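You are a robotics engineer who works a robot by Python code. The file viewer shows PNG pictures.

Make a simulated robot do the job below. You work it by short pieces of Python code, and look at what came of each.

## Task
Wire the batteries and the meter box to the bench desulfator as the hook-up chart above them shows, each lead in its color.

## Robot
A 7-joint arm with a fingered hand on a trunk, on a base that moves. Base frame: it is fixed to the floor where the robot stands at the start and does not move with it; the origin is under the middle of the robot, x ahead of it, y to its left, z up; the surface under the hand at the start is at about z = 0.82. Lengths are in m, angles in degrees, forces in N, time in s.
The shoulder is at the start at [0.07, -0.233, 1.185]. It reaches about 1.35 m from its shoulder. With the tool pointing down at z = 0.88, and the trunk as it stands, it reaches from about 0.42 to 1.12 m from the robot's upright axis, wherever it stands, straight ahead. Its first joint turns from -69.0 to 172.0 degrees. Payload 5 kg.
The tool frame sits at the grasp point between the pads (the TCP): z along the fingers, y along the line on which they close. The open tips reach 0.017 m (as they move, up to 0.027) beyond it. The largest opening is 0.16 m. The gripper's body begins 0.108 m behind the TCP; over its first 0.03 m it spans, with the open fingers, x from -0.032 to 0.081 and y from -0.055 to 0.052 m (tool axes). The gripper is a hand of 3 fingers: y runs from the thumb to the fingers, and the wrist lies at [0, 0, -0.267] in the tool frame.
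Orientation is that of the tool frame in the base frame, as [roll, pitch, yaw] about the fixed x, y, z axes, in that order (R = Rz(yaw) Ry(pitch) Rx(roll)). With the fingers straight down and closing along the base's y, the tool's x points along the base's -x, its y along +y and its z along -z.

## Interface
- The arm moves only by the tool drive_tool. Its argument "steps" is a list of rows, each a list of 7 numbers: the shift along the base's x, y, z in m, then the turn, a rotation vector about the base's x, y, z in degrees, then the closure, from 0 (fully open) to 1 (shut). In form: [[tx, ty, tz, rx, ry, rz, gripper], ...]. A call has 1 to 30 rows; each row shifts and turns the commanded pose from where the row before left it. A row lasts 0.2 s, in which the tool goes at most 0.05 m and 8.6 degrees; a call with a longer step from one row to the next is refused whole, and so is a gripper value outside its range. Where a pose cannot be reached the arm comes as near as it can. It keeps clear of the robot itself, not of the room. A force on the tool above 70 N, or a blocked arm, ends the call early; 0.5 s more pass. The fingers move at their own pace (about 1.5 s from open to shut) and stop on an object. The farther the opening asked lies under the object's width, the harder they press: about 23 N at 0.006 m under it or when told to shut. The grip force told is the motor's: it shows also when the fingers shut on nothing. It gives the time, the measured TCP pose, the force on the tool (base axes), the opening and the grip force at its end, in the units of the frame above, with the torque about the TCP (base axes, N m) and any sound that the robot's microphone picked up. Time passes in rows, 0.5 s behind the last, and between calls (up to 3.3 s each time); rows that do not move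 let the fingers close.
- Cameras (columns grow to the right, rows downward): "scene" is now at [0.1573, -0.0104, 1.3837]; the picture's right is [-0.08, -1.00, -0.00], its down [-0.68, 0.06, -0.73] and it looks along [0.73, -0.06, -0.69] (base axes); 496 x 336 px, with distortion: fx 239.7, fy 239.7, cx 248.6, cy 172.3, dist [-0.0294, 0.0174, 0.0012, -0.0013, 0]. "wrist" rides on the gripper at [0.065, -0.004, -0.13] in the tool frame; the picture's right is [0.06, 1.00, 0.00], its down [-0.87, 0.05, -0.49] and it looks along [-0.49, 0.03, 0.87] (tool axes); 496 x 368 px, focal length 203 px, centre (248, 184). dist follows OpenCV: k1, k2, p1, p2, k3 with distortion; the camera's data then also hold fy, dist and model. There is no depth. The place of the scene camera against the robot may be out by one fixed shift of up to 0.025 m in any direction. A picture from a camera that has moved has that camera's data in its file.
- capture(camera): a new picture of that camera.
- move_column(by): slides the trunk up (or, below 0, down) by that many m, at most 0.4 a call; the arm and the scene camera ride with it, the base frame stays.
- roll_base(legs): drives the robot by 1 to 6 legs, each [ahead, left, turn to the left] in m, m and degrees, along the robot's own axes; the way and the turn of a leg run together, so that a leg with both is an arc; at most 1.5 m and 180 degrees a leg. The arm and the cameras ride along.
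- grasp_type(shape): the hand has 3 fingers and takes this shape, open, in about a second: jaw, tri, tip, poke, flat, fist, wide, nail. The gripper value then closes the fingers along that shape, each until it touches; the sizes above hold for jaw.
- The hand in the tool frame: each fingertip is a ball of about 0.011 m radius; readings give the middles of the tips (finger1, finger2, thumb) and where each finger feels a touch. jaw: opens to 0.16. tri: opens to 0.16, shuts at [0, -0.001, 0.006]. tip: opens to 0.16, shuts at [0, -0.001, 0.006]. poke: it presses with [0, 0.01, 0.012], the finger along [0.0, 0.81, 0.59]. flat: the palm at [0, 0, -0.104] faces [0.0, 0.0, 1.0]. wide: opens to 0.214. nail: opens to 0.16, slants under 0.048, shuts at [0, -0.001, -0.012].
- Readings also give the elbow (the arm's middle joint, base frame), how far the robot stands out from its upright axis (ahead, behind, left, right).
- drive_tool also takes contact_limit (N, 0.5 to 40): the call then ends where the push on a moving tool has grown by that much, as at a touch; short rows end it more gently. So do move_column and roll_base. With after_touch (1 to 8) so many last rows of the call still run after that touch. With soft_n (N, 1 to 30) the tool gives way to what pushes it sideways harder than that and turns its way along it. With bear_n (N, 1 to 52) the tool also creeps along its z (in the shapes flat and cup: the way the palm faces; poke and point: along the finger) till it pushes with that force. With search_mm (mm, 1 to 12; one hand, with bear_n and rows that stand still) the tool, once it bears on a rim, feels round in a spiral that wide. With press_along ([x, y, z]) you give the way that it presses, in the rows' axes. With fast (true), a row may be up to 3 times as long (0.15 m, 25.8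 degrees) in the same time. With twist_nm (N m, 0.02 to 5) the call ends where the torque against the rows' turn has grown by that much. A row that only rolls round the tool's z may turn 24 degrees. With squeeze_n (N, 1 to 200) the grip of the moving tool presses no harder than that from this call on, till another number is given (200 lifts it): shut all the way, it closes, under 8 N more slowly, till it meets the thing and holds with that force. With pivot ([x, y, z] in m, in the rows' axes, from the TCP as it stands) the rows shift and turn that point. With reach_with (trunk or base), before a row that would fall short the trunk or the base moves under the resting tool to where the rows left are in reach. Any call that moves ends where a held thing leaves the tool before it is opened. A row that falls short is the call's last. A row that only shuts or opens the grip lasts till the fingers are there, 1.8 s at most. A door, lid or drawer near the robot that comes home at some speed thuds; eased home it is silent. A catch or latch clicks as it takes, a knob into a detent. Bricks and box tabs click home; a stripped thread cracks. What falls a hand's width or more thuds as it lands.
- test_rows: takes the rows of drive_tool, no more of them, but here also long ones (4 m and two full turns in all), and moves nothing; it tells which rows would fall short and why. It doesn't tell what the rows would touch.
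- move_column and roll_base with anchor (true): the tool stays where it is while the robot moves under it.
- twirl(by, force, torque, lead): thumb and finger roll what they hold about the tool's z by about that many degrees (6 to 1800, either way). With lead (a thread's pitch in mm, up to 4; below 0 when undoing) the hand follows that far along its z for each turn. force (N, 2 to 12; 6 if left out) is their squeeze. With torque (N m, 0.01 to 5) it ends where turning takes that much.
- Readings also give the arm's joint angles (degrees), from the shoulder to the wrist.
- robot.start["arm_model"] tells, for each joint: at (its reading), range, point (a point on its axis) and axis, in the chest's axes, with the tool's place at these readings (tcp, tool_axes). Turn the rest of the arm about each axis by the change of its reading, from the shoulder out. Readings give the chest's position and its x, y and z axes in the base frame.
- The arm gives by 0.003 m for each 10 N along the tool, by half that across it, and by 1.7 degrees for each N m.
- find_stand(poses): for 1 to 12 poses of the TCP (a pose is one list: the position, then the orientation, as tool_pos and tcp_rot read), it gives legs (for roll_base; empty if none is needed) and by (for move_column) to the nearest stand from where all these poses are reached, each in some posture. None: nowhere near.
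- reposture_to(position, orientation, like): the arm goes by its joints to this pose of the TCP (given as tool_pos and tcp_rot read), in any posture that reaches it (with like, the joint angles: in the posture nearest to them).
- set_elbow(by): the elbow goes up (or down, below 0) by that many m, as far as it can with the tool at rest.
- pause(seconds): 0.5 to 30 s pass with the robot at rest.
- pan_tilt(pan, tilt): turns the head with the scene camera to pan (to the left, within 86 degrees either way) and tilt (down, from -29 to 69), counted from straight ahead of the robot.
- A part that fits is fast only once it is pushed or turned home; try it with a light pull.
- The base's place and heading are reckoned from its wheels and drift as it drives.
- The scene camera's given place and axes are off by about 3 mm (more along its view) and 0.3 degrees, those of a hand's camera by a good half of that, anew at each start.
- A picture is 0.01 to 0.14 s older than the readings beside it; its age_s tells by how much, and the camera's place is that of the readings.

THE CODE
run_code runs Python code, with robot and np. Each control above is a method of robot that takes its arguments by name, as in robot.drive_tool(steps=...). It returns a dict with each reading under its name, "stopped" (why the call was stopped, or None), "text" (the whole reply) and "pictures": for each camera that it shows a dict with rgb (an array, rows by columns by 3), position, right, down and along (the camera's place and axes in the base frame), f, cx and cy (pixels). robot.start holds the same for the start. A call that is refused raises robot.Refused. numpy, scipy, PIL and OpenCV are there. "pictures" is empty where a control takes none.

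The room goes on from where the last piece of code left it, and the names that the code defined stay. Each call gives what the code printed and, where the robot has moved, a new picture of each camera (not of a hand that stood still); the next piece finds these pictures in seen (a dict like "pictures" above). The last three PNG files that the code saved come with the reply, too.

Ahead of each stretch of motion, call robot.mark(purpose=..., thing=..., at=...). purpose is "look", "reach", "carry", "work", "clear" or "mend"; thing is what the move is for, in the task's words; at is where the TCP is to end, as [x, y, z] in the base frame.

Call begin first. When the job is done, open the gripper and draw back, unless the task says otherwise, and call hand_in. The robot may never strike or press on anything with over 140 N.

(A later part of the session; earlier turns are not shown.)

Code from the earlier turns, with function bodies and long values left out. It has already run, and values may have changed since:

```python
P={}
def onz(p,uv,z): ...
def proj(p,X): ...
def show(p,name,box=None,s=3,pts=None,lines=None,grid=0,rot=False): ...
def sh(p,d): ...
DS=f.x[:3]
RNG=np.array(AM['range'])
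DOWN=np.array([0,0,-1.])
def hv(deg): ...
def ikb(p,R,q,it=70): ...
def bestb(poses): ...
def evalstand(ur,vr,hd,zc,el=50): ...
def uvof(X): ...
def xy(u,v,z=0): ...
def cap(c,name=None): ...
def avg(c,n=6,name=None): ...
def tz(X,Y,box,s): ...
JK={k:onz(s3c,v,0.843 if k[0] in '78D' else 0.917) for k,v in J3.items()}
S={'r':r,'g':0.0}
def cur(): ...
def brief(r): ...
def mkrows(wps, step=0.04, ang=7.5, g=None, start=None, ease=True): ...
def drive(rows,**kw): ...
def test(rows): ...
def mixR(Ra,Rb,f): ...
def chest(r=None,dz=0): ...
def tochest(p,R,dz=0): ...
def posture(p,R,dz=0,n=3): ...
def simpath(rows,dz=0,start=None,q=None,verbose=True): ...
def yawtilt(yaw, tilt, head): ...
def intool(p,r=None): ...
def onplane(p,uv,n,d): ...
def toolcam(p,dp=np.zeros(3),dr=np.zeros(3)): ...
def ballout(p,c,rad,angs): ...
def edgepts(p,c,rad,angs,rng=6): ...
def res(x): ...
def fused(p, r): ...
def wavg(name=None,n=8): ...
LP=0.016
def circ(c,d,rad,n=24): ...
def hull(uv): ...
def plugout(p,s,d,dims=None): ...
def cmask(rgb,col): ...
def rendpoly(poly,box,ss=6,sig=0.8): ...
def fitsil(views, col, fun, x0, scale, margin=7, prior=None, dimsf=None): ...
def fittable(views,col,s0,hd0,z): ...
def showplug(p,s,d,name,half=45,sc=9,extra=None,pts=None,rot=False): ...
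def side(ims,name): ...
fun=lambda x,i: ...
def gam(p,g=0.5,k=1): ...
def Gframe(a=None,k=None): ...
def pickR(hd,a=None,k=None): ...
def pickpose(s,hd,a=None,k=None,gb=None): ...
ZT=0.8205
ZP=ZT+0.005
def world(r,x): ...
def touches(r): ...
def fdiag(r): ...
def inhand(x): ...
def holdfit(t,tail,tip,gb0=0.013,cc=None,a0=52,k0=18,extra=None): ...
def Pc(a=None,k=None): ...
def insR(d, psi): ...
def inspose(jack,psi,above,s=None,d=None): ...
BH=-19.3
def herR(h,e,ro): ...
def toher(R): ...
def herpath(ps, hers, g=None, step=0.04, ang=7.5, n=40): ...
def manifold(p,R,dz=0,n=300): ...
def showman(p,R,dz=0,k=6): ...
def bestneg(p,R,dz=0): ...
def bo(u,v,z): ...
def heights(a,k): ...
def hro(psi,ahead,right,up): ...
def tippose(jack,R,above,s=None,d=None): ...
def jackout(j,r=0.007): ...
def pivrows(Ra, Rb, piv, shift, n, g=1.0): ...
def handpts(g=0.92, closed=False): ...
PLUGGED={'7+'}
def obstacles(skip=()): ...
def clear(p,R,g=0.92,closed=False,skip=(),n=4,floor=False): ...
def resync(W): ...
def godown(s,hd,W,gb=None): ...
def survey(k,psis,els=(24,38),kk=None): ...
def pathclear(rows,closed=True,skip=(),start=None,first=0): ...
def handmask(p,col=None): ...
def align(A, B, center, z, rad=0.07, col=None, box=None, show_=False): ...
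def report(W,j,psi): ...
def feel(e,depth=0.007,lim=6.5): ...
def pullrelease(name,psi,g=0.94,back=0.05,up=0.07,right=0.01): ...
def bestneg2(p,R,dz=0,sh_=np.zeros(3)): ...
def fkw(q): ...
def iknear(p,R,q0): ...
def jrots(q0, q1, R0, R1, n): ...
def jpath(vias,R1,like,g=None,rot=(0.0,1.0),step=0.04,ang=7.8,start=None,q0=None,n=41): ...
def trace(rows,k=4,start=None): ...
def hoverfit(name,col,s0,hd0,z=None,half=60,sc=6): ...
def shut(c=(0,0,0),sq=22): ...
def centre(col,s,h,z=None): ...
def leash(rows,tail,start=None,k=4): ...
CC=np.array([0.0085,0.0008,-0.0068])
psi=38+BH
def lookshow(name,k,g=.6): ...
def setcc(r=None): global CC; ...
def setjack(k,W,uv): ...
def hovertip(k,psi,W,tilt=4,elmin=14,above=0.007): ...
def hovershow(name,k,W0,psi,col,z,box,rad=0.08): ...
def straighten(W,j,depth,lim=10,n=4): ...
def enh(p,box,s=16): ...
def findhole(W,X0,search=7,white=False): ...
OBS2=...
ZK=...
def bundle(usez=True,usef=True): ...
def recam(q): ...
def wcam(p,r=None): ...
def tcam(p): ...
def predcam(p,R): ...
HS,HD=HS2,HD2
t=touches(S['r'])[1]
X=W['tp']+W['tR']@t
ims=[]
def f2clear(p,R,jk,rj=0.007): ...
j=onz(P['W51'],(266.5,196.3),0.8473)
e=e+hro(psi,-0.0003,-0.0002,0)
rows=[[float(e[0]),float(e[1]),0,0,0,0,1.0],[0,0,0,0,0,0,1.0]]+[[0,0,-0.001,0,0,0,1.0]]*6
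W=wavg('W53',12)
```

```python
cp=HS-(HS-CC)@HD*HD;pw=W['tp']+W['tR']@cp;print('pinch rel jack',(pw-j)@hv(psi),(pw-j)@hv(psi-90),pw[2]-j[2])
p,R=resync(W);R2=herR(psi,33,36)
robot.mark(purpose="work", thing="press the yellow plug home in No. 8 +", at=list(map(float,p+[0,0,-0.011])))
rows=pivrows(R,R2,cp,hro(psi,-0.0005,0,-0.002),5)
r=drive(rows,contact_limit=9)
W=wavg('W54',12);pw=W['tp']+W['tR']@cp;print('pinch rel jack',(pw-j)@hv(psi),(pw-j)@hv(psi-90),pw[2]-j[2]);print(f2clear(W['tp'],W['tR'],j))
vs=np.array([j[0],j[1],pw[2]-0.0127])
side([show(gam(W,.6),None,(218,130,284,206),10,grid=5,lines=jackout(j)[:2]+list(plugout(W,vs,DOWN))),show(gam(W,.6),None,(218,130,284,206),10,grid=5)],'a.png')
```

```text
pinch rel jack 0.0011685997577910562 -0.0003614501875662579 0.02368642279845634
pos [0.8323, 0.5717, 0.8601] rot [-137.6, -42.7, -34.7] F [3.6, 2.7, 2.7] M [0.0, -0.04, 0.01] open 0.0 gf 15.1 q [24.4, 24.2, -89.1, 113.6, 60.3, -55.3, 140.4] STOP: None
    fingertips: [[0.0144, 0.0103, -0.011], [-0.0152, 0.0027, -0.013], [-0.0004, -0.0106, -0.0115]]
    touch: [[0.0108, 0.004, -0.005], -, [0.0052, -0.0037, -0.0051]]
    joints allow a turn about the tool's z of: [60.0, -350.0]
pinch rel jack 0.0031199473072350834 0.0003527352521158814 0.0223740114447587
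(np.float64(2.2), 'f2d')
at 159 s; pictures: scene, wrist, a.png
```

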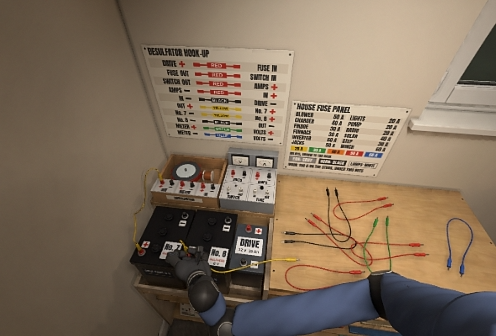

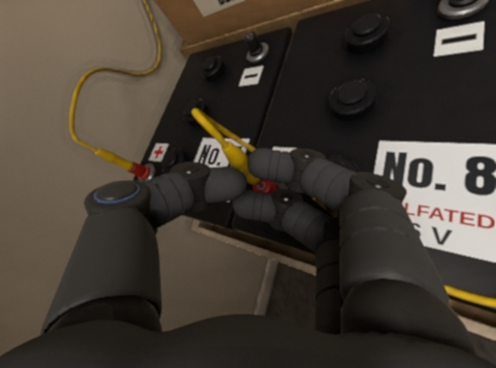

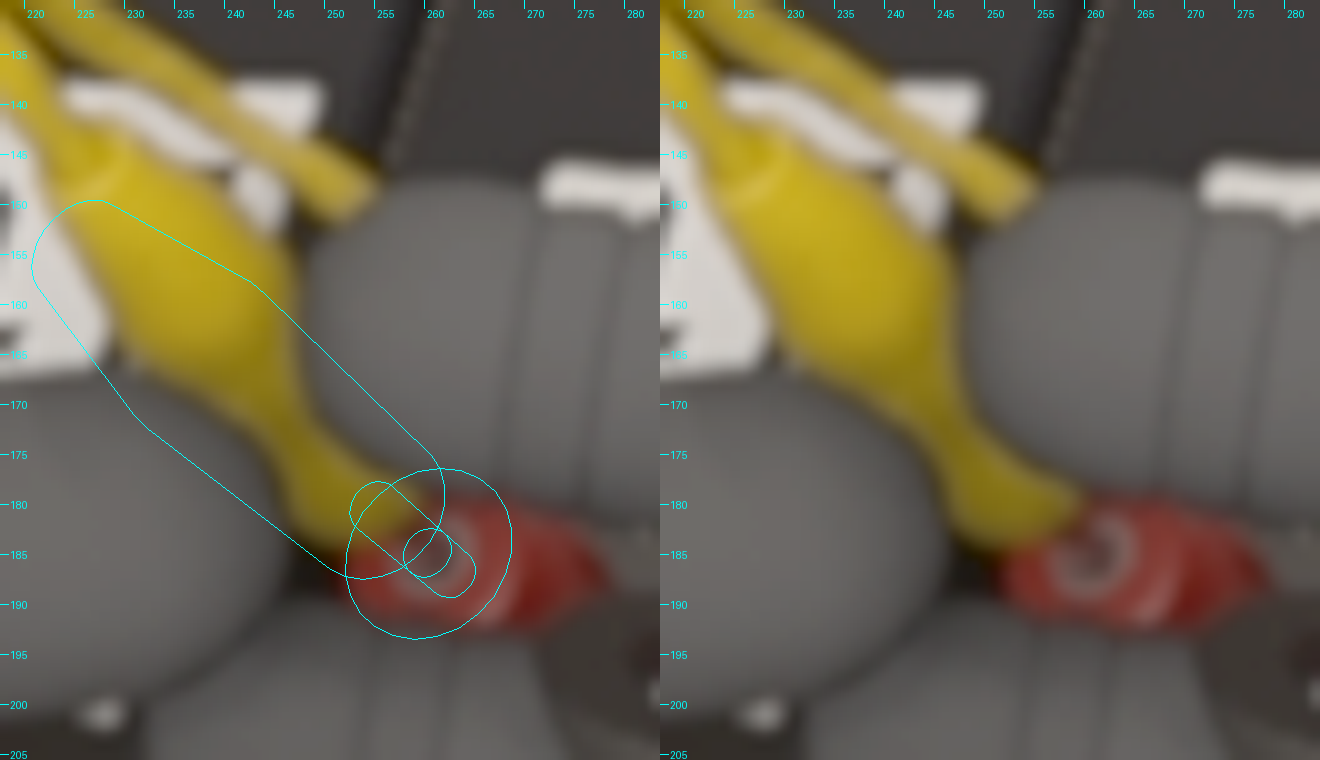

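```python
b=hro(psi,-0.0008,0,0)
rows=[[float(b[0]),float(b[1]),-0.001,0,0,0,1.0]]*3+[[0,0,-0.0015,0,0,0,1.0]]*8
r=drive(rows,contact_limit=12)
W=wavg('W55',12);pw=W['tp']+W['tR']@cp;print('pinch rel jack',(pw-j)@hv(psi),(pw-j)@hv(psi-90),pw[2]-j[2]);print(f2clear(W['tp'],W['tR'],j))
side([show(gam(W,.6),None,(218,130,284,206),10,grid=5,lines=jackout(j)[:2]+list(plugout(W,j,DOWN))),show(gam(W,.6),None,(218,130,284,206),10,grid=5)],'a.png')
```

```text
pos [0.8299, 0.5701, 0.849] rot [-137.6, -42.8, -34.6] F [2.4, 1.6, 11.8] M [-0.05, -0.08, 0.01] open 0.0 gf 22.9 q [24.1, 24.4, -89.6, 112.6, 59.7, -54.3, 141.6] STOP: None
    fingertips: [[0.0144, 0.0103, -0.011], [-0.0153, 0.0013, -0.0142], [0.0002, -0.0097, -0.0122]]
    touch: [[0.0105, 0.0046, -0.0054], -, [0.0037, -0.003, -0.0056]]
    joints allow a turn about the tool's z of: [60.0, -350.0]
    heard: snap
pinch rel jack -0.0007499650184825474 4.9897847058174335e-05 0.010019735015431075
(np.float64(1.7), 'thn')
at 162 s; pictures: scene, wrist, a.png
```

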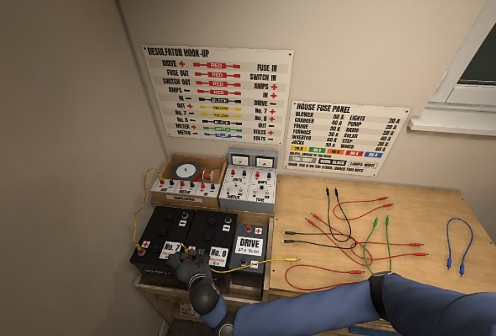

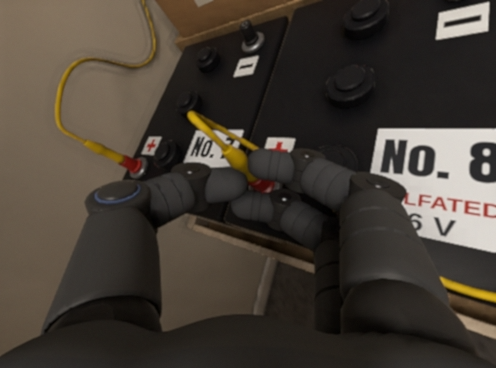

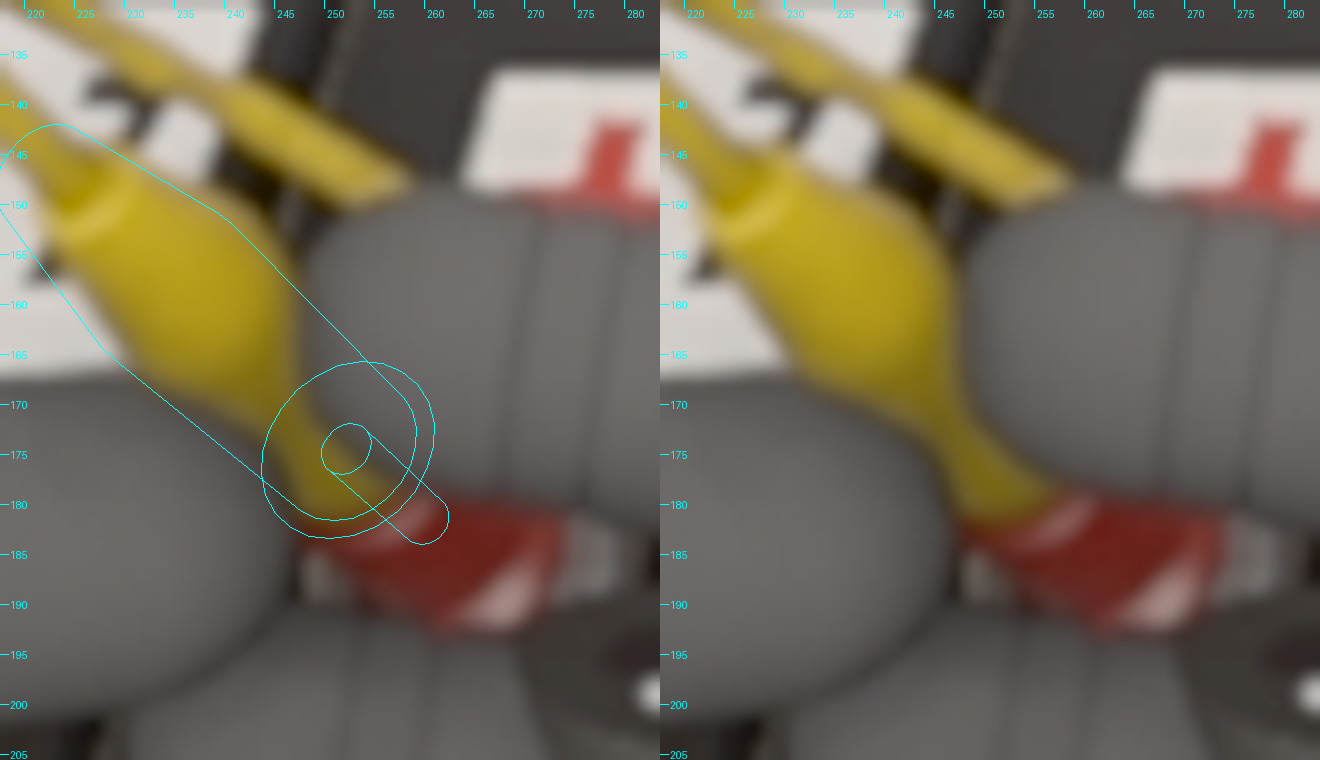

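```python
PLUGGED.add('8+');JK['8+']=j.copy()
sc=sh(avg('scene',8),DS)
s0=onz(sc,(293,260),ZP);print(np.round(uvof(s0),3))
s,h,e=fittable([sc],'yellow',s0,-92+BH,ZP);print(s,np.round(uvof(s),3),h-BH,e)
showplug(sc,s,hv(h),'a.png',35,10)
pp,Rp=pickpose(s,h);print('pick');showman(pp,Rp,0,8)
for ps in(20,35,50,65):
    for el in(20,35):
        R=herR(ps+BH,el,36);p=JK['7-']+[0,0,0.02]-R@cp;print('7-',ps,el,clear(p,R,closed=True,skip=('7-',),n=2));showman(p,R,0,5)
print(RNG)
```

```text
noise 0.6904351787164167
[-0.071  0.112  0.826]
[0.7476 0.1833 0.8255] [-0.077  0.115  0.826] -86.12417827550195 0.11503422371405046
pick
    [  76.   34. -117.  113.  -84.  -22. -135.] elbow [-0.3   0.21  1.35]
    [  78.   33. -121.  113.  -81.  -21. -134.] elbow [-0.29  0.22  1.37]
    [  81.   32. -125.  113.  -78.  -19. -133.] elbow [-0.28  0.22  1.39]
    [  85.   29. -132.  114.  -72.  -17. -132.] elbow [-0.25  0.23  1.42]
    [  91.   23. -141.  114.  -63.  -14. -130.] elbow [-0.2   0.24  1.47]
    [  94.   19. -147.  115.  -57.  -12. -128.] elbow [-0.16  0.24  1.5 ]
    [  94.   19. -147.  115.  -57.  -12. -128.] elbow [-0.16  0.24  1.5 ]
7- 20 20 [('8+plug', (0.0017, 'neck')), ('cap', (0.0303, 'f2d'))]
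    [ -7. -23. -18.  92.  23. -15. 101.] elbow [ 0.03 -0.42  0.97]
    [ 16.   6. -62.  89.  56. -35. 135.] elbow [-0.15 -0.15  0.95]
    [ 38.  13. -95.  87.  70. -55. 155.] elbow [-0.15  0.03  1.05]
    [  59.    8. -127.   86.   73.  -76. -179.] elbow [-0.07  0.14  1.18]
    [  81.  -15. -147.   86.  -75.  -71.  -12.] elbow [0.15 0.12 1.37]
7- 20 35 [('cap', (0.0324, 'f2n')), ('boxes', (0.0385, 'f1d'))]
    [ -2. -23. -21.  95.  36. -34.  96.] elbow [ 0.04 -0.38  0.98]
    [ 26.  11. -71.  93.  55. -61. 143.] elbow [-0.16 -0.06  0.99]
    [ 44.  17. -94.  94.  44. -73. 177.] elbow [-0.18  0.08  1.09]
    [  67.   14. -112.   95.  -26.  -76.  -98.] elbow [-0.11  0.19  1.26]
    [  90.  -14. -147.   93.  -54.  -55.  -28.] elbow [0.14 0.14 1.45]
7- 35 20 [('8+plug', (0.0121, 'neck')), ('cap', (0.0244, 'f1p'))]
    [ -8. -23.  -8.  96.  -1. -24. 101.] elbow [ 0.02 -0.43  0.97]
    [ 13.  13. -56.  95.  33. -32. 141.] elbow [-0.23 -0.15  0.95]
    [ 36.  21. -90.  94.  47. -44. 164.] elbow [-0.24  0.03  1.05]
    [  55.   19. -117.   93.   53.  -56. -176.] elbow [-0.18  0.14  1.17]
    [  76.    6. -147.   94.   45.  -71. -138.] elbow [-0.04  0.2   1.32]
7- 35 35 [('boxes', (0.0349, 'f1d')), ('cap', (0.0358, 'f1p'))]
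    [ -4. -23. -12.  99.  14. -43.  95.] elbow [ 0.03 -0.4   0.97]
    [ 20.  15. -59.  98.  24. -54. 151.] elbow [-0.23 -0.09  0.98]
    [  46.   24.  -92.   99.   18.  -61. -170.] elbow [-0.24  0.1   1.12]
    [  67.   20. -116.   99.    5.  -64. -134.] elbow [-0.18  0.19  1.26]
    [  90.   -2. -147.   99.  -18.  -61.  -73.] elbow [0.04 0.19 1.46]
7- 50 20 [('cap', (0.0186, 'f2p')), ('boxes', (0.0252, 'f1m'))]
    [ -5. -21.   1.  96. -25. -31. 106.] elbow [ 0.01 -0.39  0.96]
    [ 17.  21. -56.  97.  12. -27. 153.] elbow [-0.29 -0.1   0.98]
    [ 36.  28. -85.  96.  26. -32. 171.] elbow [-0.3   0.04  1.07]
    [  58.   25. -117.   95.   39.  -40. -169.] elbow [-0.23  0.16  1.2 ]
    [  76.   12. -147.   94.   48.  -52. -146.] elbow [-0.1   0.21  1.33]
7- 50 35 [('cap', (0.0252, 'f2p')), ('boxes', (0.0262, 'f1m'))]
    [ -2. -23.  -2.  99. -13. -51. 100.] elbow [ 0.03 -0.38  0.97]
    [ 20.  20. -52.  99.  -3. -46. 162.] elbow [-0.27 -0.07  0.99]
    [  45.   29.  -87.   99.    4.  -46. -170.] elbow [-0.29  0.1   1.13]
    [  65.   26. -113.   99.    8.  -47. -148.] elbow [-0.23  0.19  1.25]
    [  87.    8. -147.   99.   13.  -51. -114.] elbow [-0.06  0.22  1.43]
7- 65 20 [('cap', (0.0079, 'f2p')), ('boxes', (0.0144, 'f1p'))]
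    [  1. -13.   2.  92. -45. -32. 119.] elbow [-0.05 -0.31  0.94]
    [ 20.  25. -54.  95.  -6. -17. 159.] elbow [-0.32 -0.06  1.01]
    [ 39.  32. -84.  95.  11. -18. 176.] elbow [-0.33  0.07  1.11]
    [  59.   30. -113.   94.   27.  -22. -168.] elbow [-0.28  0.16  1.21]
    [  77.   16. -147.   92.   45.  -32. -148.] elbow [-0.14  0.22  1.34]
7- 65 35 [('boxes', (0.0145, 'f1p')), ('cap', (0.0215, 'f2p'))]
    [  4. -20.   7.  96. -44. -55. 114.] elbow [ 0.02 -0.32  0.96]
    [ 25.  24. -51.  97. -22. -34. 168.] elbow [-0.29 -0.03  1.02]
    [  45.   32.  -83.   98.   -8.  -30. -173.] elbow [-0.31  0.1   1.14]
    [  66.   29. -112.   98.    4.  -30. -155.] elbow [-0.26  0.19  1.27]
    [  86.   14. -147.   97.   21.  -34. -131.] elbow [-0.11  0.23  1.42]
[[ -66.  170.]
 [ -23.  147.]
 [-147.  147.]
 [   2.  144.]
 [ -84.   84.]
 [-115.  115.]
 [-172.  172.]]
at 162 s; pictures: a.png
```

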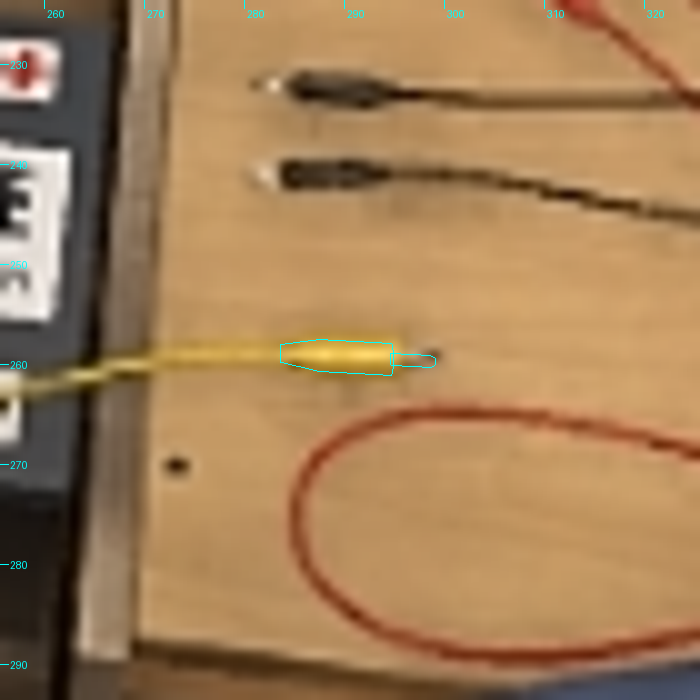

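```python
def pullcheck(name):
    p,R=cur();F0=max(S['r']['ft_force'][2],0)
    robot.mark(purpose="work", thing="light pull on the plug in "+name, at=list(map(float,p+[0,0,.003])))
    r=robot.drive_tool(steps=[[0,0,0.001,0,0,0,1.0]]*7+[[0,0,0,0,0,0,1.0]]*2,contact_limit=min(F0+3,20));S['r']=r
    print('pull: F0 %.1f rose %.1f mm'%(F0,(r['tool_pos'][2]-p[2])*1e3),'F',r['ft_force'],[l for l in r['text'].split('\n') if l.startswith(('mean','heard'))],'stopped' if r['stopped'] else 'NOT STOPPED')
    return r
r=pullcheck('No. 8 +')
W=wavg('W56',8)
side([show(gam(P['W55'],.6),None,(218,130,284,206),10,grid=5),show(gam(W,.6),None,(218,130,284,206),10,grid=5)],'a.png')
```

```text
pull: F0 11.8 rose -0.2 mm F [1.3, 2.4, -4.5] ['mean force: [1.1, 3.19, -4.58]'] NOT STOPPED
at 164 s; pictures: scene, wrist, a.png
```

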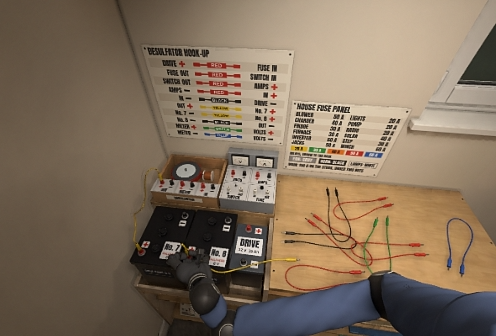

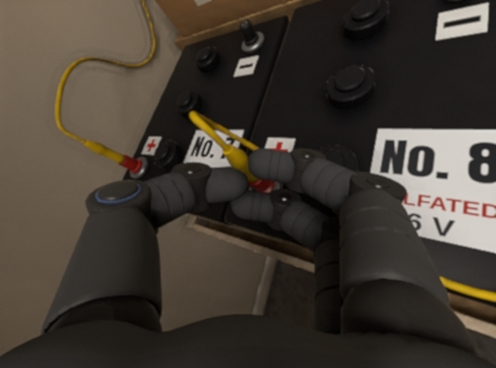

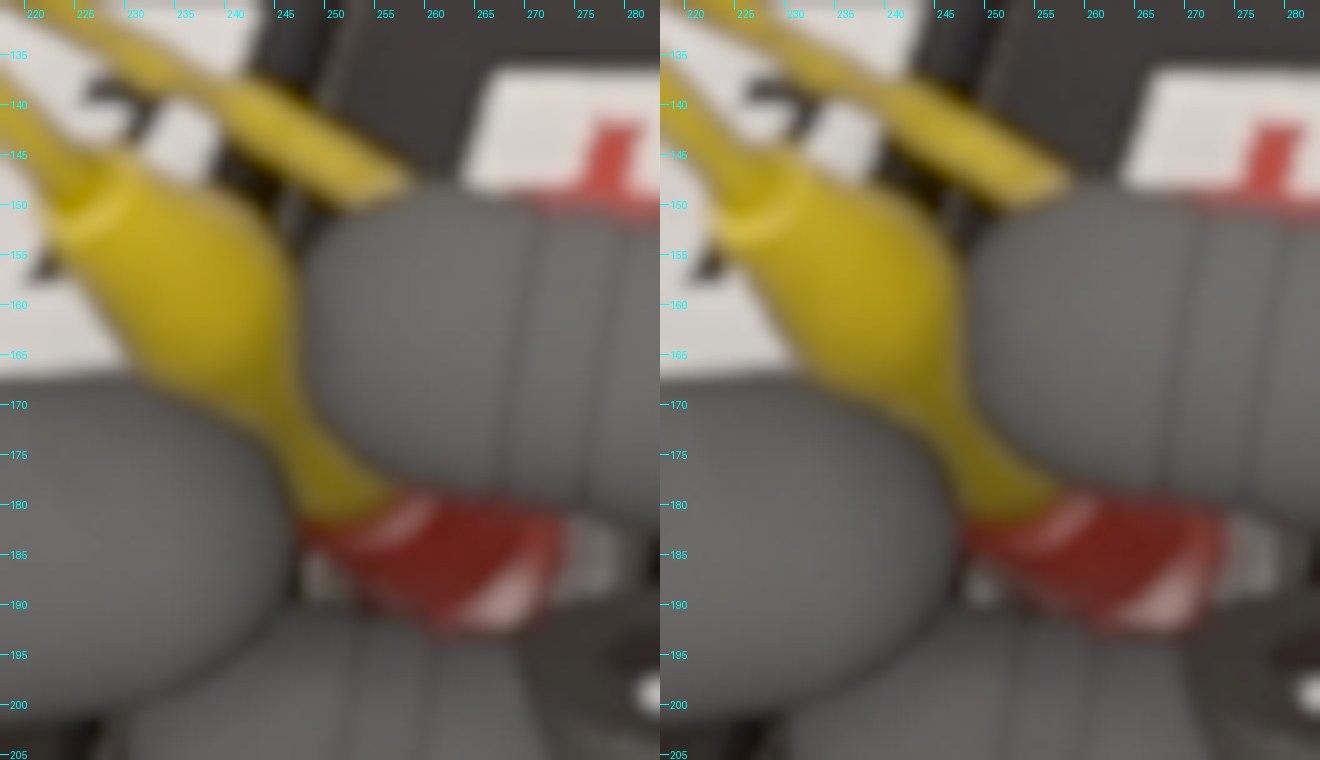

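```python
p,R=cur()
s1=s-0.004*hv(BH)   # scene positions read a little too far back
pp,Rp=pickpose(s1,h);hov=pp+[0,0,0.06]
p1=p+hro(psi,-0.016,0,0.018)
rel=[[0,0,0,0,0,0,0.94]]+mkrows([(p1,R,0.93)],step=0.012,ease=False)
rows=jpath([p+hro(psi,-0.04,0.01,0.07),xy(0.16,0.04,1.0),xy(0.0,0.09,0.98),hov],Rp,[85,29,-132,114,-72,-17,-132],g=0.92,rot=(0.12,0.97),start=(p1,R))
print(len(rel),len(rows));trace(rows,4,start=(p1,R));print(pathclear(rows,closed=False,start=(p1,R),first=2))
print(simpath(rel+rows,verbose=False));test(rel+rows)
```

```text
goal q [  90.   30. -130.  120.  -75.  -14. -129.] err 0.0000
4 55
   3 [0.27 0.04 0.93] head 43 el 31 roll 21
   7 [0.24 0.03 0.96] head 51 el 28 roll -5
   11 [0.21 0.03 0.98] head 59 el 27 roll -31
   15 [0.19 0.03 0.99] head 67 el 27 roll -57
   19 [0.16 0.04 1.  ] head 75 el 29 roll -83
   23 [0.14 0.05 1.  ] head 83 el 33 roll -109
   27 [0.11 0.05 1.  ] head 90 el 38 roll -135
   31 [0.09 0.06 1.  ] head 97 el 45 roll -160
   35 [0.06 0.07 0.99] head 104 el 54 roll 176
   39 [0.03 0.08 0.99] head 111 el 64 roll 154
   43 [0.   0.09 0.98] head 123 el 75 roll 136
   47 [-0.02  0.1   0.97] head 179 el 85 roll 164
   51 [-0.05  0.1   0.93] head -95 el 77 roll -138
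   54 [-0.07  0.11  0.88] head -86 el 69 roll -144
(2, ('8+plug', (0.0532, 'f2n')))
(array([  92.4657,   28.2516, -133.7344,  119.8165,  -71.8485,  -12.8967, -128.5146]), (np.float64(6.567789967481604e-16), np.float64(8.535308948273325)))
30 every row is in reach
fingertips at the last pose, as now bent (base frame): [[0.76, 0.197, 0.895], [0.731, 0.188, 0.904], [0.736, 0.204, 0.895]]
at 164 s; pictures: scene, wrist
```

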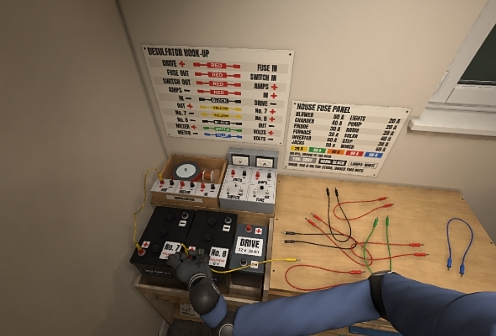

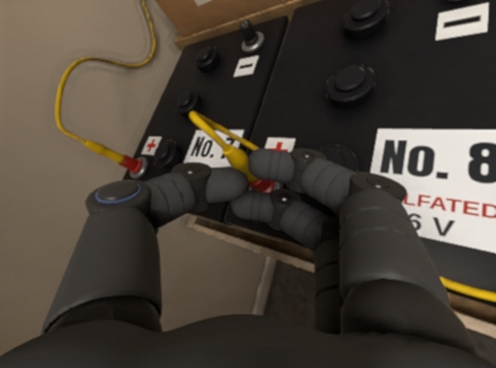

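```python
robot.mark(purpose="clear", thing="yellow plug in No. 8 +", at=list(map(float,p1)))
r=drive(rel)
robot.mark(purpose="reach", thing="free plug of the second yellow lead", at=list(map(float,hov)))
r=drive(rows)
W,s,h=hoverfit('W57','yellow',s1,h)
```

```text
pos [0.813, 0.5663, 0.8689] rot [-137.7, -42.6, -34.6] F [-0.5, -0.8, 0.6] M [-0.01, 0.0, -0.01] open 0.0106 gf 0.0 q [23.6, 24.5, -90.2, 116.1, 64.6, -55.5, 136.1] STOP: None
    fingertips: [[0.0147, 0.0159, -0.0113], [-0.0149, 0.0159, -0.0121], [-0.0002, -0.0183, -0.013]]
    joints allow a turn about the tool's z of: [60.0, -320.0]
pos [0.7529, 0.367, 1.0003] rot [148.3, 38.7, -150.0] F [-0.4, 1.3, -0.5] M [0.01, 0.03, -0.02] open 0.0122 gf 0.0 q [72.9, 65.1, -109.8, 132.8, -19.2, -11.0, 4.2] STOP: None
    fingertips: [[0.0151, 0.0172, -0.0118], [-0.0146, 0.0168, -0.0118], [0.0, -0.0197, -0.0134]]
    joints allow a turn about the tool's z of: [170.0, -170.0]
pos [0.7398, 0.1899, 0.8881] rot [167.1, 16.5, 36.4] F [0.1, 0.8, -0.2] M [0.02, -0.01, 0.02] open 0.0122 gf 0.0 q [91.4, 30.0, -130.7, 121.4, -75.3, -13.9, -127.1] STOP: None
    fingertips: [[0.0151, 0.0172, -0.0118], [-0.0146, 0.0168, -0.0118], [0.0, -0.0197, -0.0134]]
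    joints allow a turn about the tool's z of: [300.0, -40.0]
fit [0.7398 0.1805 0.8255] [-0.082  0.109  0.826] hd -104.7 (bench -85.4) e 0.105
at 178 s; pictures: scene, wrist, a.png
```

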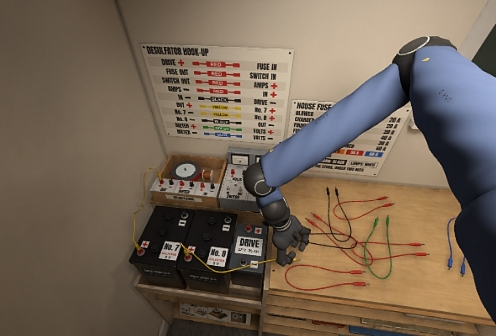

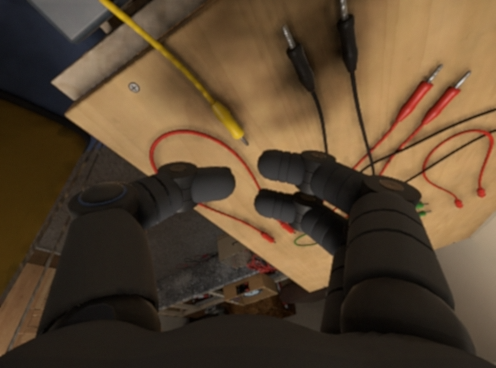

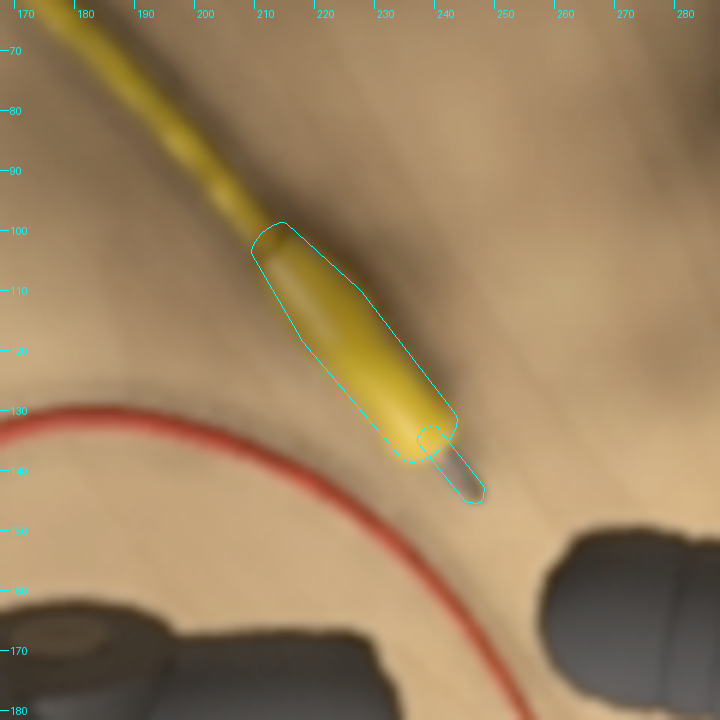

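```python
pp,Rp=pickpose(s,h)
cab=np.array([onz(W,uv,ZT+0.0017) for uv in[(170,133),(185,131),(200,133.5),(215,140),(230,151.5),(245,168)]])
print('cable along/right of the shoulder',np.round(np.c_[(cab-s)@hv(h),(cab-s)@hv(h-90)]*1e3,1))
for g in(0.92,0.93):
  pts,rad,nm=handpts(g);Wp=pp+pts@Rp.T
  for i in range(len(nm)):
    if nm[i] in('thd','thn','f1d','f1n') and (i%6 in(0,3,5) if nm[i][2]=='d' else i%6==0):print(g,nm[i],np.round([(Wp[i]-s)@hv(h)*1e3,(Wp[i]-s)@hv(h-90)*1e3,(Wp[i,2]-ZT)*1e3,rad[i]*1e3],1))
```

```text
cable along/right of the shoulder [[-38.8  49.5]
 [-32.1  37.9]
 [-21.7  29.2]
 [ -7.2  22.9]
 [ 13.8  19.7]
 [ 44.5  20.1]]
0.92 f1d [-12.6 -18.9  13.5  10.7]
0.92 f1d [ -7.3 -29.8  21.7  10.7]
0.92 f1d [ -3.7 -37.1  27.1  10.7]
0.92 f1n [-12.9 -14.8   5.9   5. ]
0.92 thd [-21.3  18.9  11.3  12.2]
0.92 thd [-30.3  30.1  12.   12.2]
0.92 thd [-36.3  37.5  12.5  12.2]
0.92 thn [-15.7  14.8   4.9   6. ]
0.93 f1d [-13.1 -18.2  13.4  10.7]
0.93 f1d [ -7.7 -29.2  21.5  10.7]
0.93 f1d [ -4.1 -36.4  27.   10.7]
0.93 f1n [-13.3 -14.2   5.8   5. ]
0.93 thd [-20.9  18.2  11.4  12.2]
0.93 thd [-29.8  29.4  12.2  12.2]
0.93 thd [-35.8  36.8  12.7  12.2]
0.93 thn [-15.3  14.2   5.    6. ]
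at 178 s; pictures: none, as the robot has not moved
```

```python
robot.mark(purpose="reach", thing="free plug of the second yellow lead", at=list(map(float,pp)))
r=godown(s,h,W)
W,s2,h2,c=centre('yellow',s,h)
showplug(gam(W,.7),s2,hv(h2),'a.png',70,5)
```

```text
pos [0.737, 0.1926, 0.8255] rot [167.6, 17.2, 37.6] F [-0.5, -0.8, 2.6] M [0.08, 0.08, 0.04] open 0.0123 gf 0.0 q [86.2, 28.2, -132.5, 115.9, -71.9, -17.1, -130.8] STOP: stopped in row 12: the force on the tool changed by as much as was asked; the commanded pose now lies on the row's line, as far along as the tool got
    fingertips: [[0.0151, 0.0172, -0.0118], [-0.0146, 0.0168, -0.0118], [0.0007, -0.0181, -0.0138]]
    joints allow a turn about the tool's z of: [300.0, -40.0]
    stopped in row 12: the force on the tool changed by as much as was asked; the commanded pose now lies on the row's line, as far along as the tool got
    f1 z 0.8356 
    f2 z 0.8443 
    th z 0.8345 
off target [-0.0003  0.0044  0.0021]
plug moved [-0.3  1.5  0. ] -0.9 e 0.140 correction along 2.3 left -0.1 z -1.4
at 182 s; pictures: scene, wrist, a.png
```

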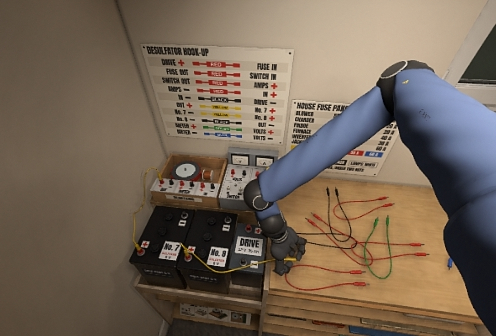

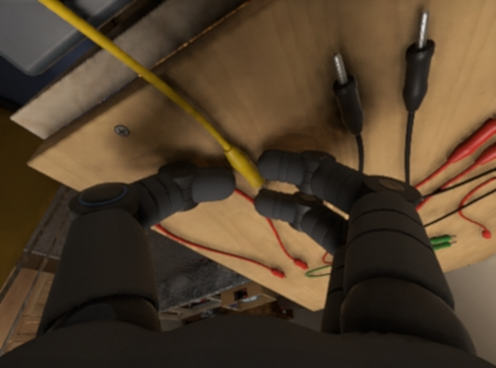

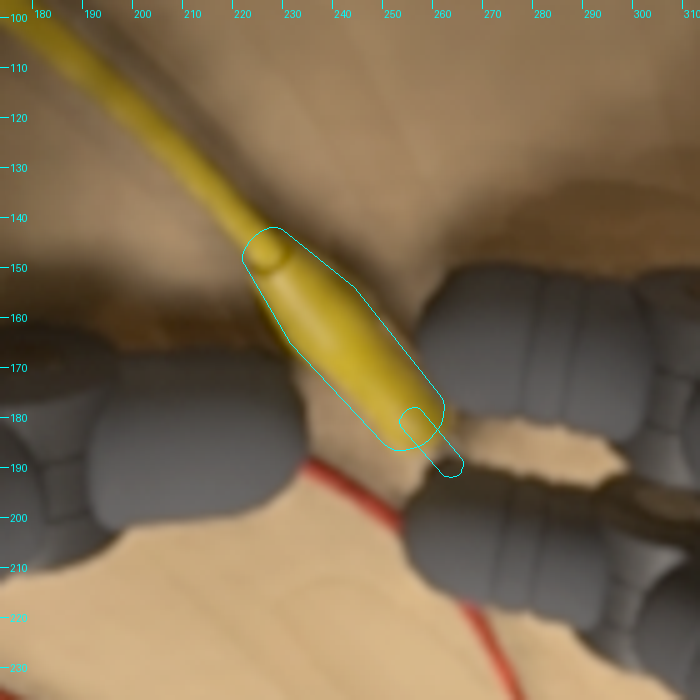

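```python
r=shut((0,0,0))
W=wavg('W58');show(gam(W,.6),'a.png',(190,110,310,230),6,grid=10)
```

```text
pos [0.7365, 0.1925, 0.8232] rot [167.7, 17.0, 37.4] F [-1.2, 2.7, 6.2] M [0.09, -0.08, 0.02] open 0.0 gf 21.4 q [86.1, 28.3, -132.5, 115.8, -71.7, -17.4, -130.8] STOP: None
    mean force: [-1.27, 2.82, 5.86]
    fingertips: [[0.0146, 0.013, -0.0117], [-0.0141, 0.0032, -0.0163], [-0.0003, -0.0105, -0.014]]
    touch: [[0.013, 0.0053, -0.004], -, [0.0059, -0.0034, -0.0037]]
    joints allow a turn about the tool's z of: [300.0, -40.0]
    f1 z 0.8325 ('touch rel', array([-0.0069,  0.0021, -0.0083]), 'z 0.8242')
    f2 z 0.8432 
    th z 0.8342 ('touch rel', array([ 0.0083, -0.0052, -0.01  ]), 'z 0.8242')
GAP 0.0235
at 183 s; pictures: scene, wrist, a.png
```

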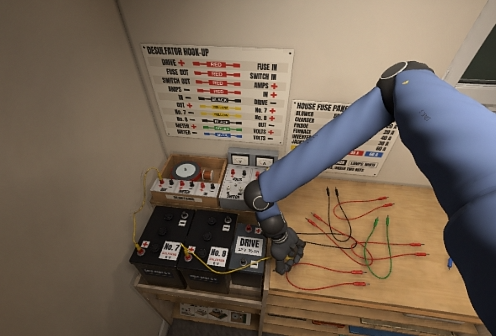

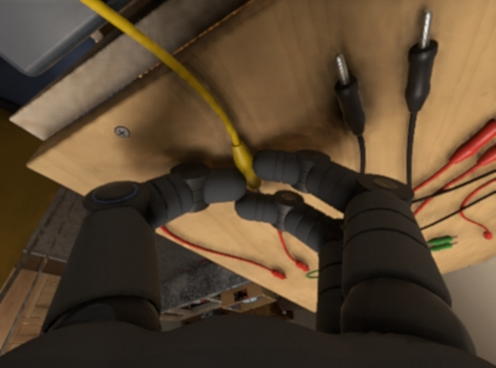

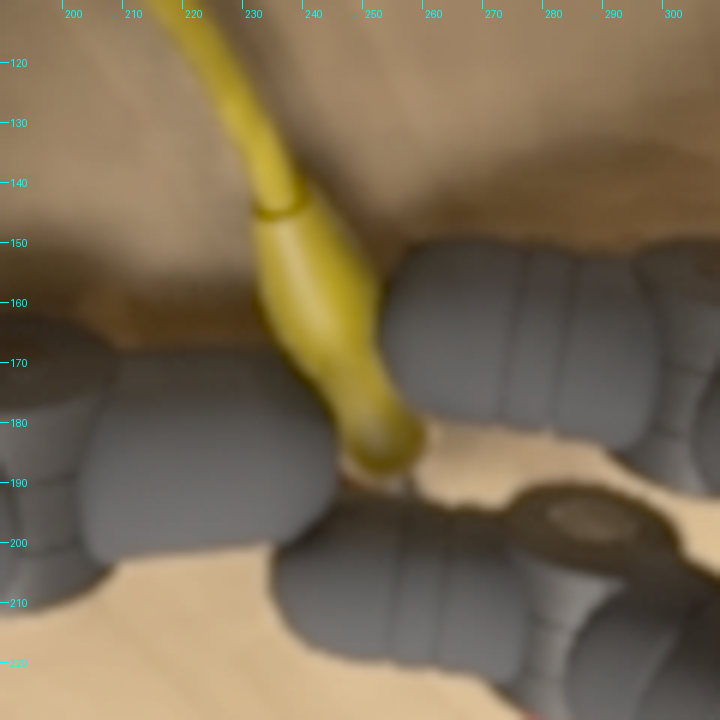

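```python
p,R=resync(W)
robot.mark(purpose="reach", thing="free plug of the second yellow lead", at=list(map(float,p)))
R2=pickR(h2,77,36)
rows=pivrows(R,R2,np.array([0.009,0.001,-0.004]),[0,0,-0.001],3)
r=drive(rows,squeeze_n=4);fdiag(r)
r=drive([[0,0,-0.0005,0,0,0,1.0],[0,0,0,0,0,0,1.0],[0,0,0,0,0,0,1.0]],squeeze_n=22);fdiag(r);ft=np.array(r['fingertips']);print('GAP %.4f'%(ft[0,1]-ft[2,1]))
W=wavg('W59');show(gam(W,.6),'a.png',(190,110,310,230),6,grid=10)
```

```text
pos [0.7381, 0.1918, 0.8205] rot [171.6, 10.5, 37.7] F [-0.9, 0.6, 10.0] M [0.03, -0.09, 0.0] open 0.0 gf 5.0 q [85.3, 35.0, -130.3, 118.3, -66.7, -21.9, -135.8] STOP: None
    fingertips: [[0.0153, 0.012, -0.0118], [-0.015, 0.006, -0.0153], [0.0002, -0.0106, -0.0134]]
    touch: [[0.0153, 0.0047, -0.004], [-0.0078, 0.0059, -0.0068], [0.0041, -0.0028, -0.0063]]
    joints allow a turn about the tool's z of: [310.0, -40.0]
    f1 z 0.8309 ('touch rel', array([-0.005 ,  0.0038, -0.0086]), 'z 0.8223')
    f2 z 0.8390 ('touch rel', array([ 0.0051,  0.0025, -0.0096]), 'z 0.8294')
    th z 0.8320 ('touch rel', array([ 0.0075, -0.0052, -0.0065]), 'z 0.8255')
pos [0.7372, 0.1924, 0.8197] rot [171.8, 10.3, 37.6] F [-1.5, -1.2, 8.5] M [0.1, -0.11, -0.03] open 0.0 gf 22.0 q [85.2, 35.2, -130.3, 118.3, -66.5, -22.1, -135.9] STOP: None
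    mean force: [-0.71, -0.84, 8.32]
    fingertips: [[0.0153, 0.012, -0.0118], [-0.0145, 0.0036, -0.0157], [0.0006, -0.0087, -0.0131]]
    touch: [[0.0139, 0.005, -0.0057], -, [0.0043, -0.002, -0.0073]]
    joints allow a turn about the tool's z of: [310.0, -40.0]
    f1 z 0.8301 ('touch rel', array([-0.0058,  0.0032, -0.0067]), 'z 0.8235')
    f2 z 0.8381 
    th z 0.8311 ('touch rel', array([ 0.0068, -0.0042, -0.0054]), 'z 0.8258')
GAP 0.0207
at 185 s; pictures: scene, wrist, a.png
```

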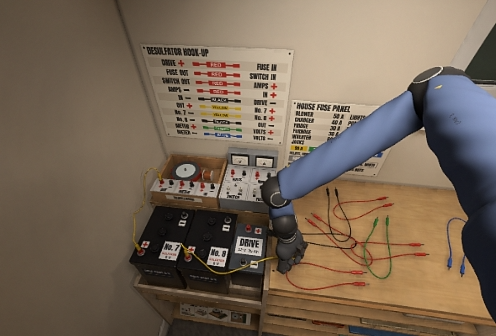

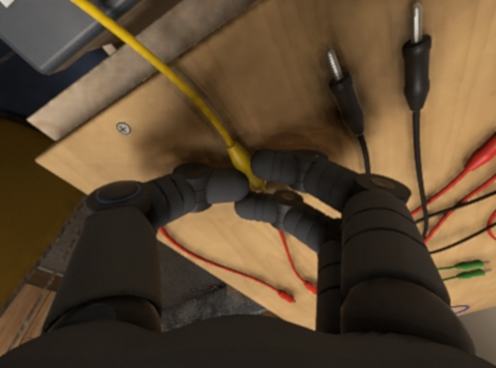

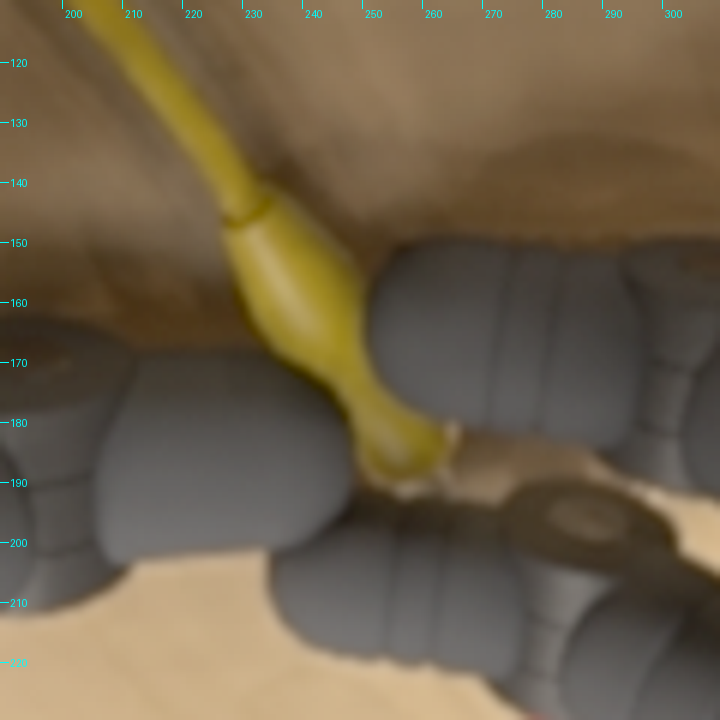

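```python
setcc();HS,HD=holdfit(tcam(W),np.array([231,144.]),None,gb0=0.018,extra=np.array([256.5,183.]),a0=75,k0=33)
psi=45+BH;k='7-'
Ri=herR(psi,20,34);pj=tippose(JK[k],Ri,0.007);pl=pj+hro(psi,0.015,0.05,0.05)
p,R=cur()
rows=jpath([p+[0,0,0.04],xy(0.03,0.14,0.95),xy(0.2,0.21,0.985),pl],Ri,[67,20,-131,94,44,-50,-158],g=1.0,rot=(0.08,0.95))
print(len(rows));trace(rows,3);print(pathclear(rows));print(simpath(rows,verbose=False));test(rows)
print(np.round(uvof(pl),3),proj(predcam(pl,Ri),JK[k]))
```

```text
hold [ 0.0087  0.0011 -0.0064 71.661  29.6674  0.0165] res [ 0.3 -0.   0.1 -0.7  0.   0.1 -0.   0.1] tip [-0.0181  0.0164  0.0038]
goal q [  73.   24. -130.  101.   40.  -50. -158.] err 0.0000
17
   2 [-0.04  0.11  0.9 ] head -58 el 85 roll -114
   5 [0.04 0.15 0.95] head 63 el 73 roll 13
   8 [0.13 0.18 0.98] head 62 el 53 roll 20
   11 [0.22 0.22 0.98] head 54 el 35 roll 26
   14 [0.32 0.27 0.95] head 46 el 22 roll 33
   16 [0.36 0.29 0.93] head 45 el 20 roll 34
(16, ('boxes', (0.0072, 'f2m')))
(array([  72.1061,   24.5547, -128.0762,  100.6141,   39.3939,  -49.9308, -159.3141]), (np.float64(8.37653798128198e-16), np.float64(4.4927597318653625)))
17 every row is in reach
fingertips at the last pose, as now bent (base frame): [[1.061, 0.519, 0.935], [1.041, 0.536, 0.918], [1.048, 0.541, 0.935]]
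[0.363 0.293 0.927] [247.3054 255.6882]
at 185 s; pictures: scene, wrist
```

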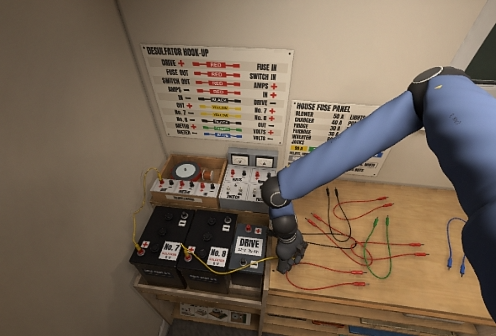

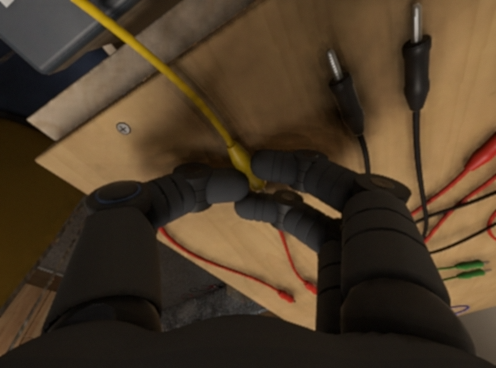

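```python
for off in[(0.015,0.05,0.05),(0.0,0.04,0.06),(0.0,0.03,0.07),(0.015,0.025,0.06),(0.02,0.02,0.06),(0.025,0.0,0.06),(0.02,0.03,0.065)]:
    pl=pj+hro(psi,*off);print(off,np.round(uvof(pl+Ri@(HS+LP*HD)),3),np.round(proj(predcam(pl,Ri),JK[k])),clear(pl,Ri,closed=True,n=2))
```

```text
(0.015, 0.05, 0.05) [0.357 0.292 0.903] [247. 256.] [('boxes', (0.0072, 'f2m')), ('IN+', (0.0336, 'f1m'))]
(0.0, 0.04, 0.06) [0.354 0.274 0.913] [257. 242.] [('boxes', (0.0272, 'f2m')), ('IN+', (0.0538, 'f1m'))]
(0.0, 0.03, 0.07) [0.361 0.267 0.923] [269. 241.] [('boxes', (0.039, 'f2m')), ('IN+', (0.0643, 'f1m'))]
(0.015, 0.025, 0.06) [0.375 0.274 0.913] [273. 250.] [('boxes', (0.0272, 'f2m')), ('IN+', (0.0554, 'f1m'))]
(0.02, 0.02, 0.06) [0.382 0.274 0.913] [279. 253.] [('boxes', (0.0272, 'f2m')), ('MET-', (0.0548, 'f1m'))]
(0.025, 0.0, 0.06) [0.4   0.264 0.913] [300. 250.] [('boxes', (0.034, 'f1m')), ('MET-', (0.0613, 'f1m'))]
(0.02, 0.03, 0.065) [0.375 0.281 0.918] [272. 258.] [('boxes', (0.0253, 'f2m')), ('IN+', (0.0512, 'f1m'))]
at 185 s; pictures: none, as the robot has not moved
```

```python
LOOK=(0.012,0.022,0.06)
pl=pj+hro(psi,*LOOK);p,R=cur()
rows=jpath([p+[0,0,0.04],xy(0.03,0.14,0.95),xy(0.2,0.2,0.985),pl],Ri,[67,20,-131,94,44,-50,-158],g=1.0,rot=(0.08,0.95),step=0.033)
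print(len(rows),pathclear(rows));test(rows)
robot.mark(purpose="carry", thing="yellow lead's second plug to No. 7 −", at=list(map(float,pj)))
r=drive(rows)
W=lookshow('W60',k)
```

```text
goal q [  73.   22. -129.  102.   41.  -53. -160.] err 0.0000
19 (18, ('boxes', (0.0308, 'f2m')))
19 every row is in reach
fingertips at the last pose, as now bent (base frame): [[1.046, 0.543, 0.945], [1.026, 0.56, 0.928], [1.033, 0.565, 0.945]]
pos [1.0477, 0.5641, 0.9348] rot [-123.6, -51.0, -36.7] F [-0.5, 0.4, -0.9] M [0.02, -0.01, 0.0] open 0.0 gf 21.8 q [66.4, 26.0, -119.4, 102.7, 38.4, -50.3, -167.7] STOP: None
    fingertips: [[0.0154, 0.0118, -0.0127], [-0.0151, 0.0021, -0.015], [0.0006, -0.0087, -0.0131]]
    touch: [[0.0115, 0.0048, -0.0087], -, [0.0041, -0.0018, -0.0069]]
    joints allow a turn about the tool's z of: [340.0, -30.0]
jack predicted [273.5025 247.2228]
at 189 s; pictures: scene, wrist, a.png
```

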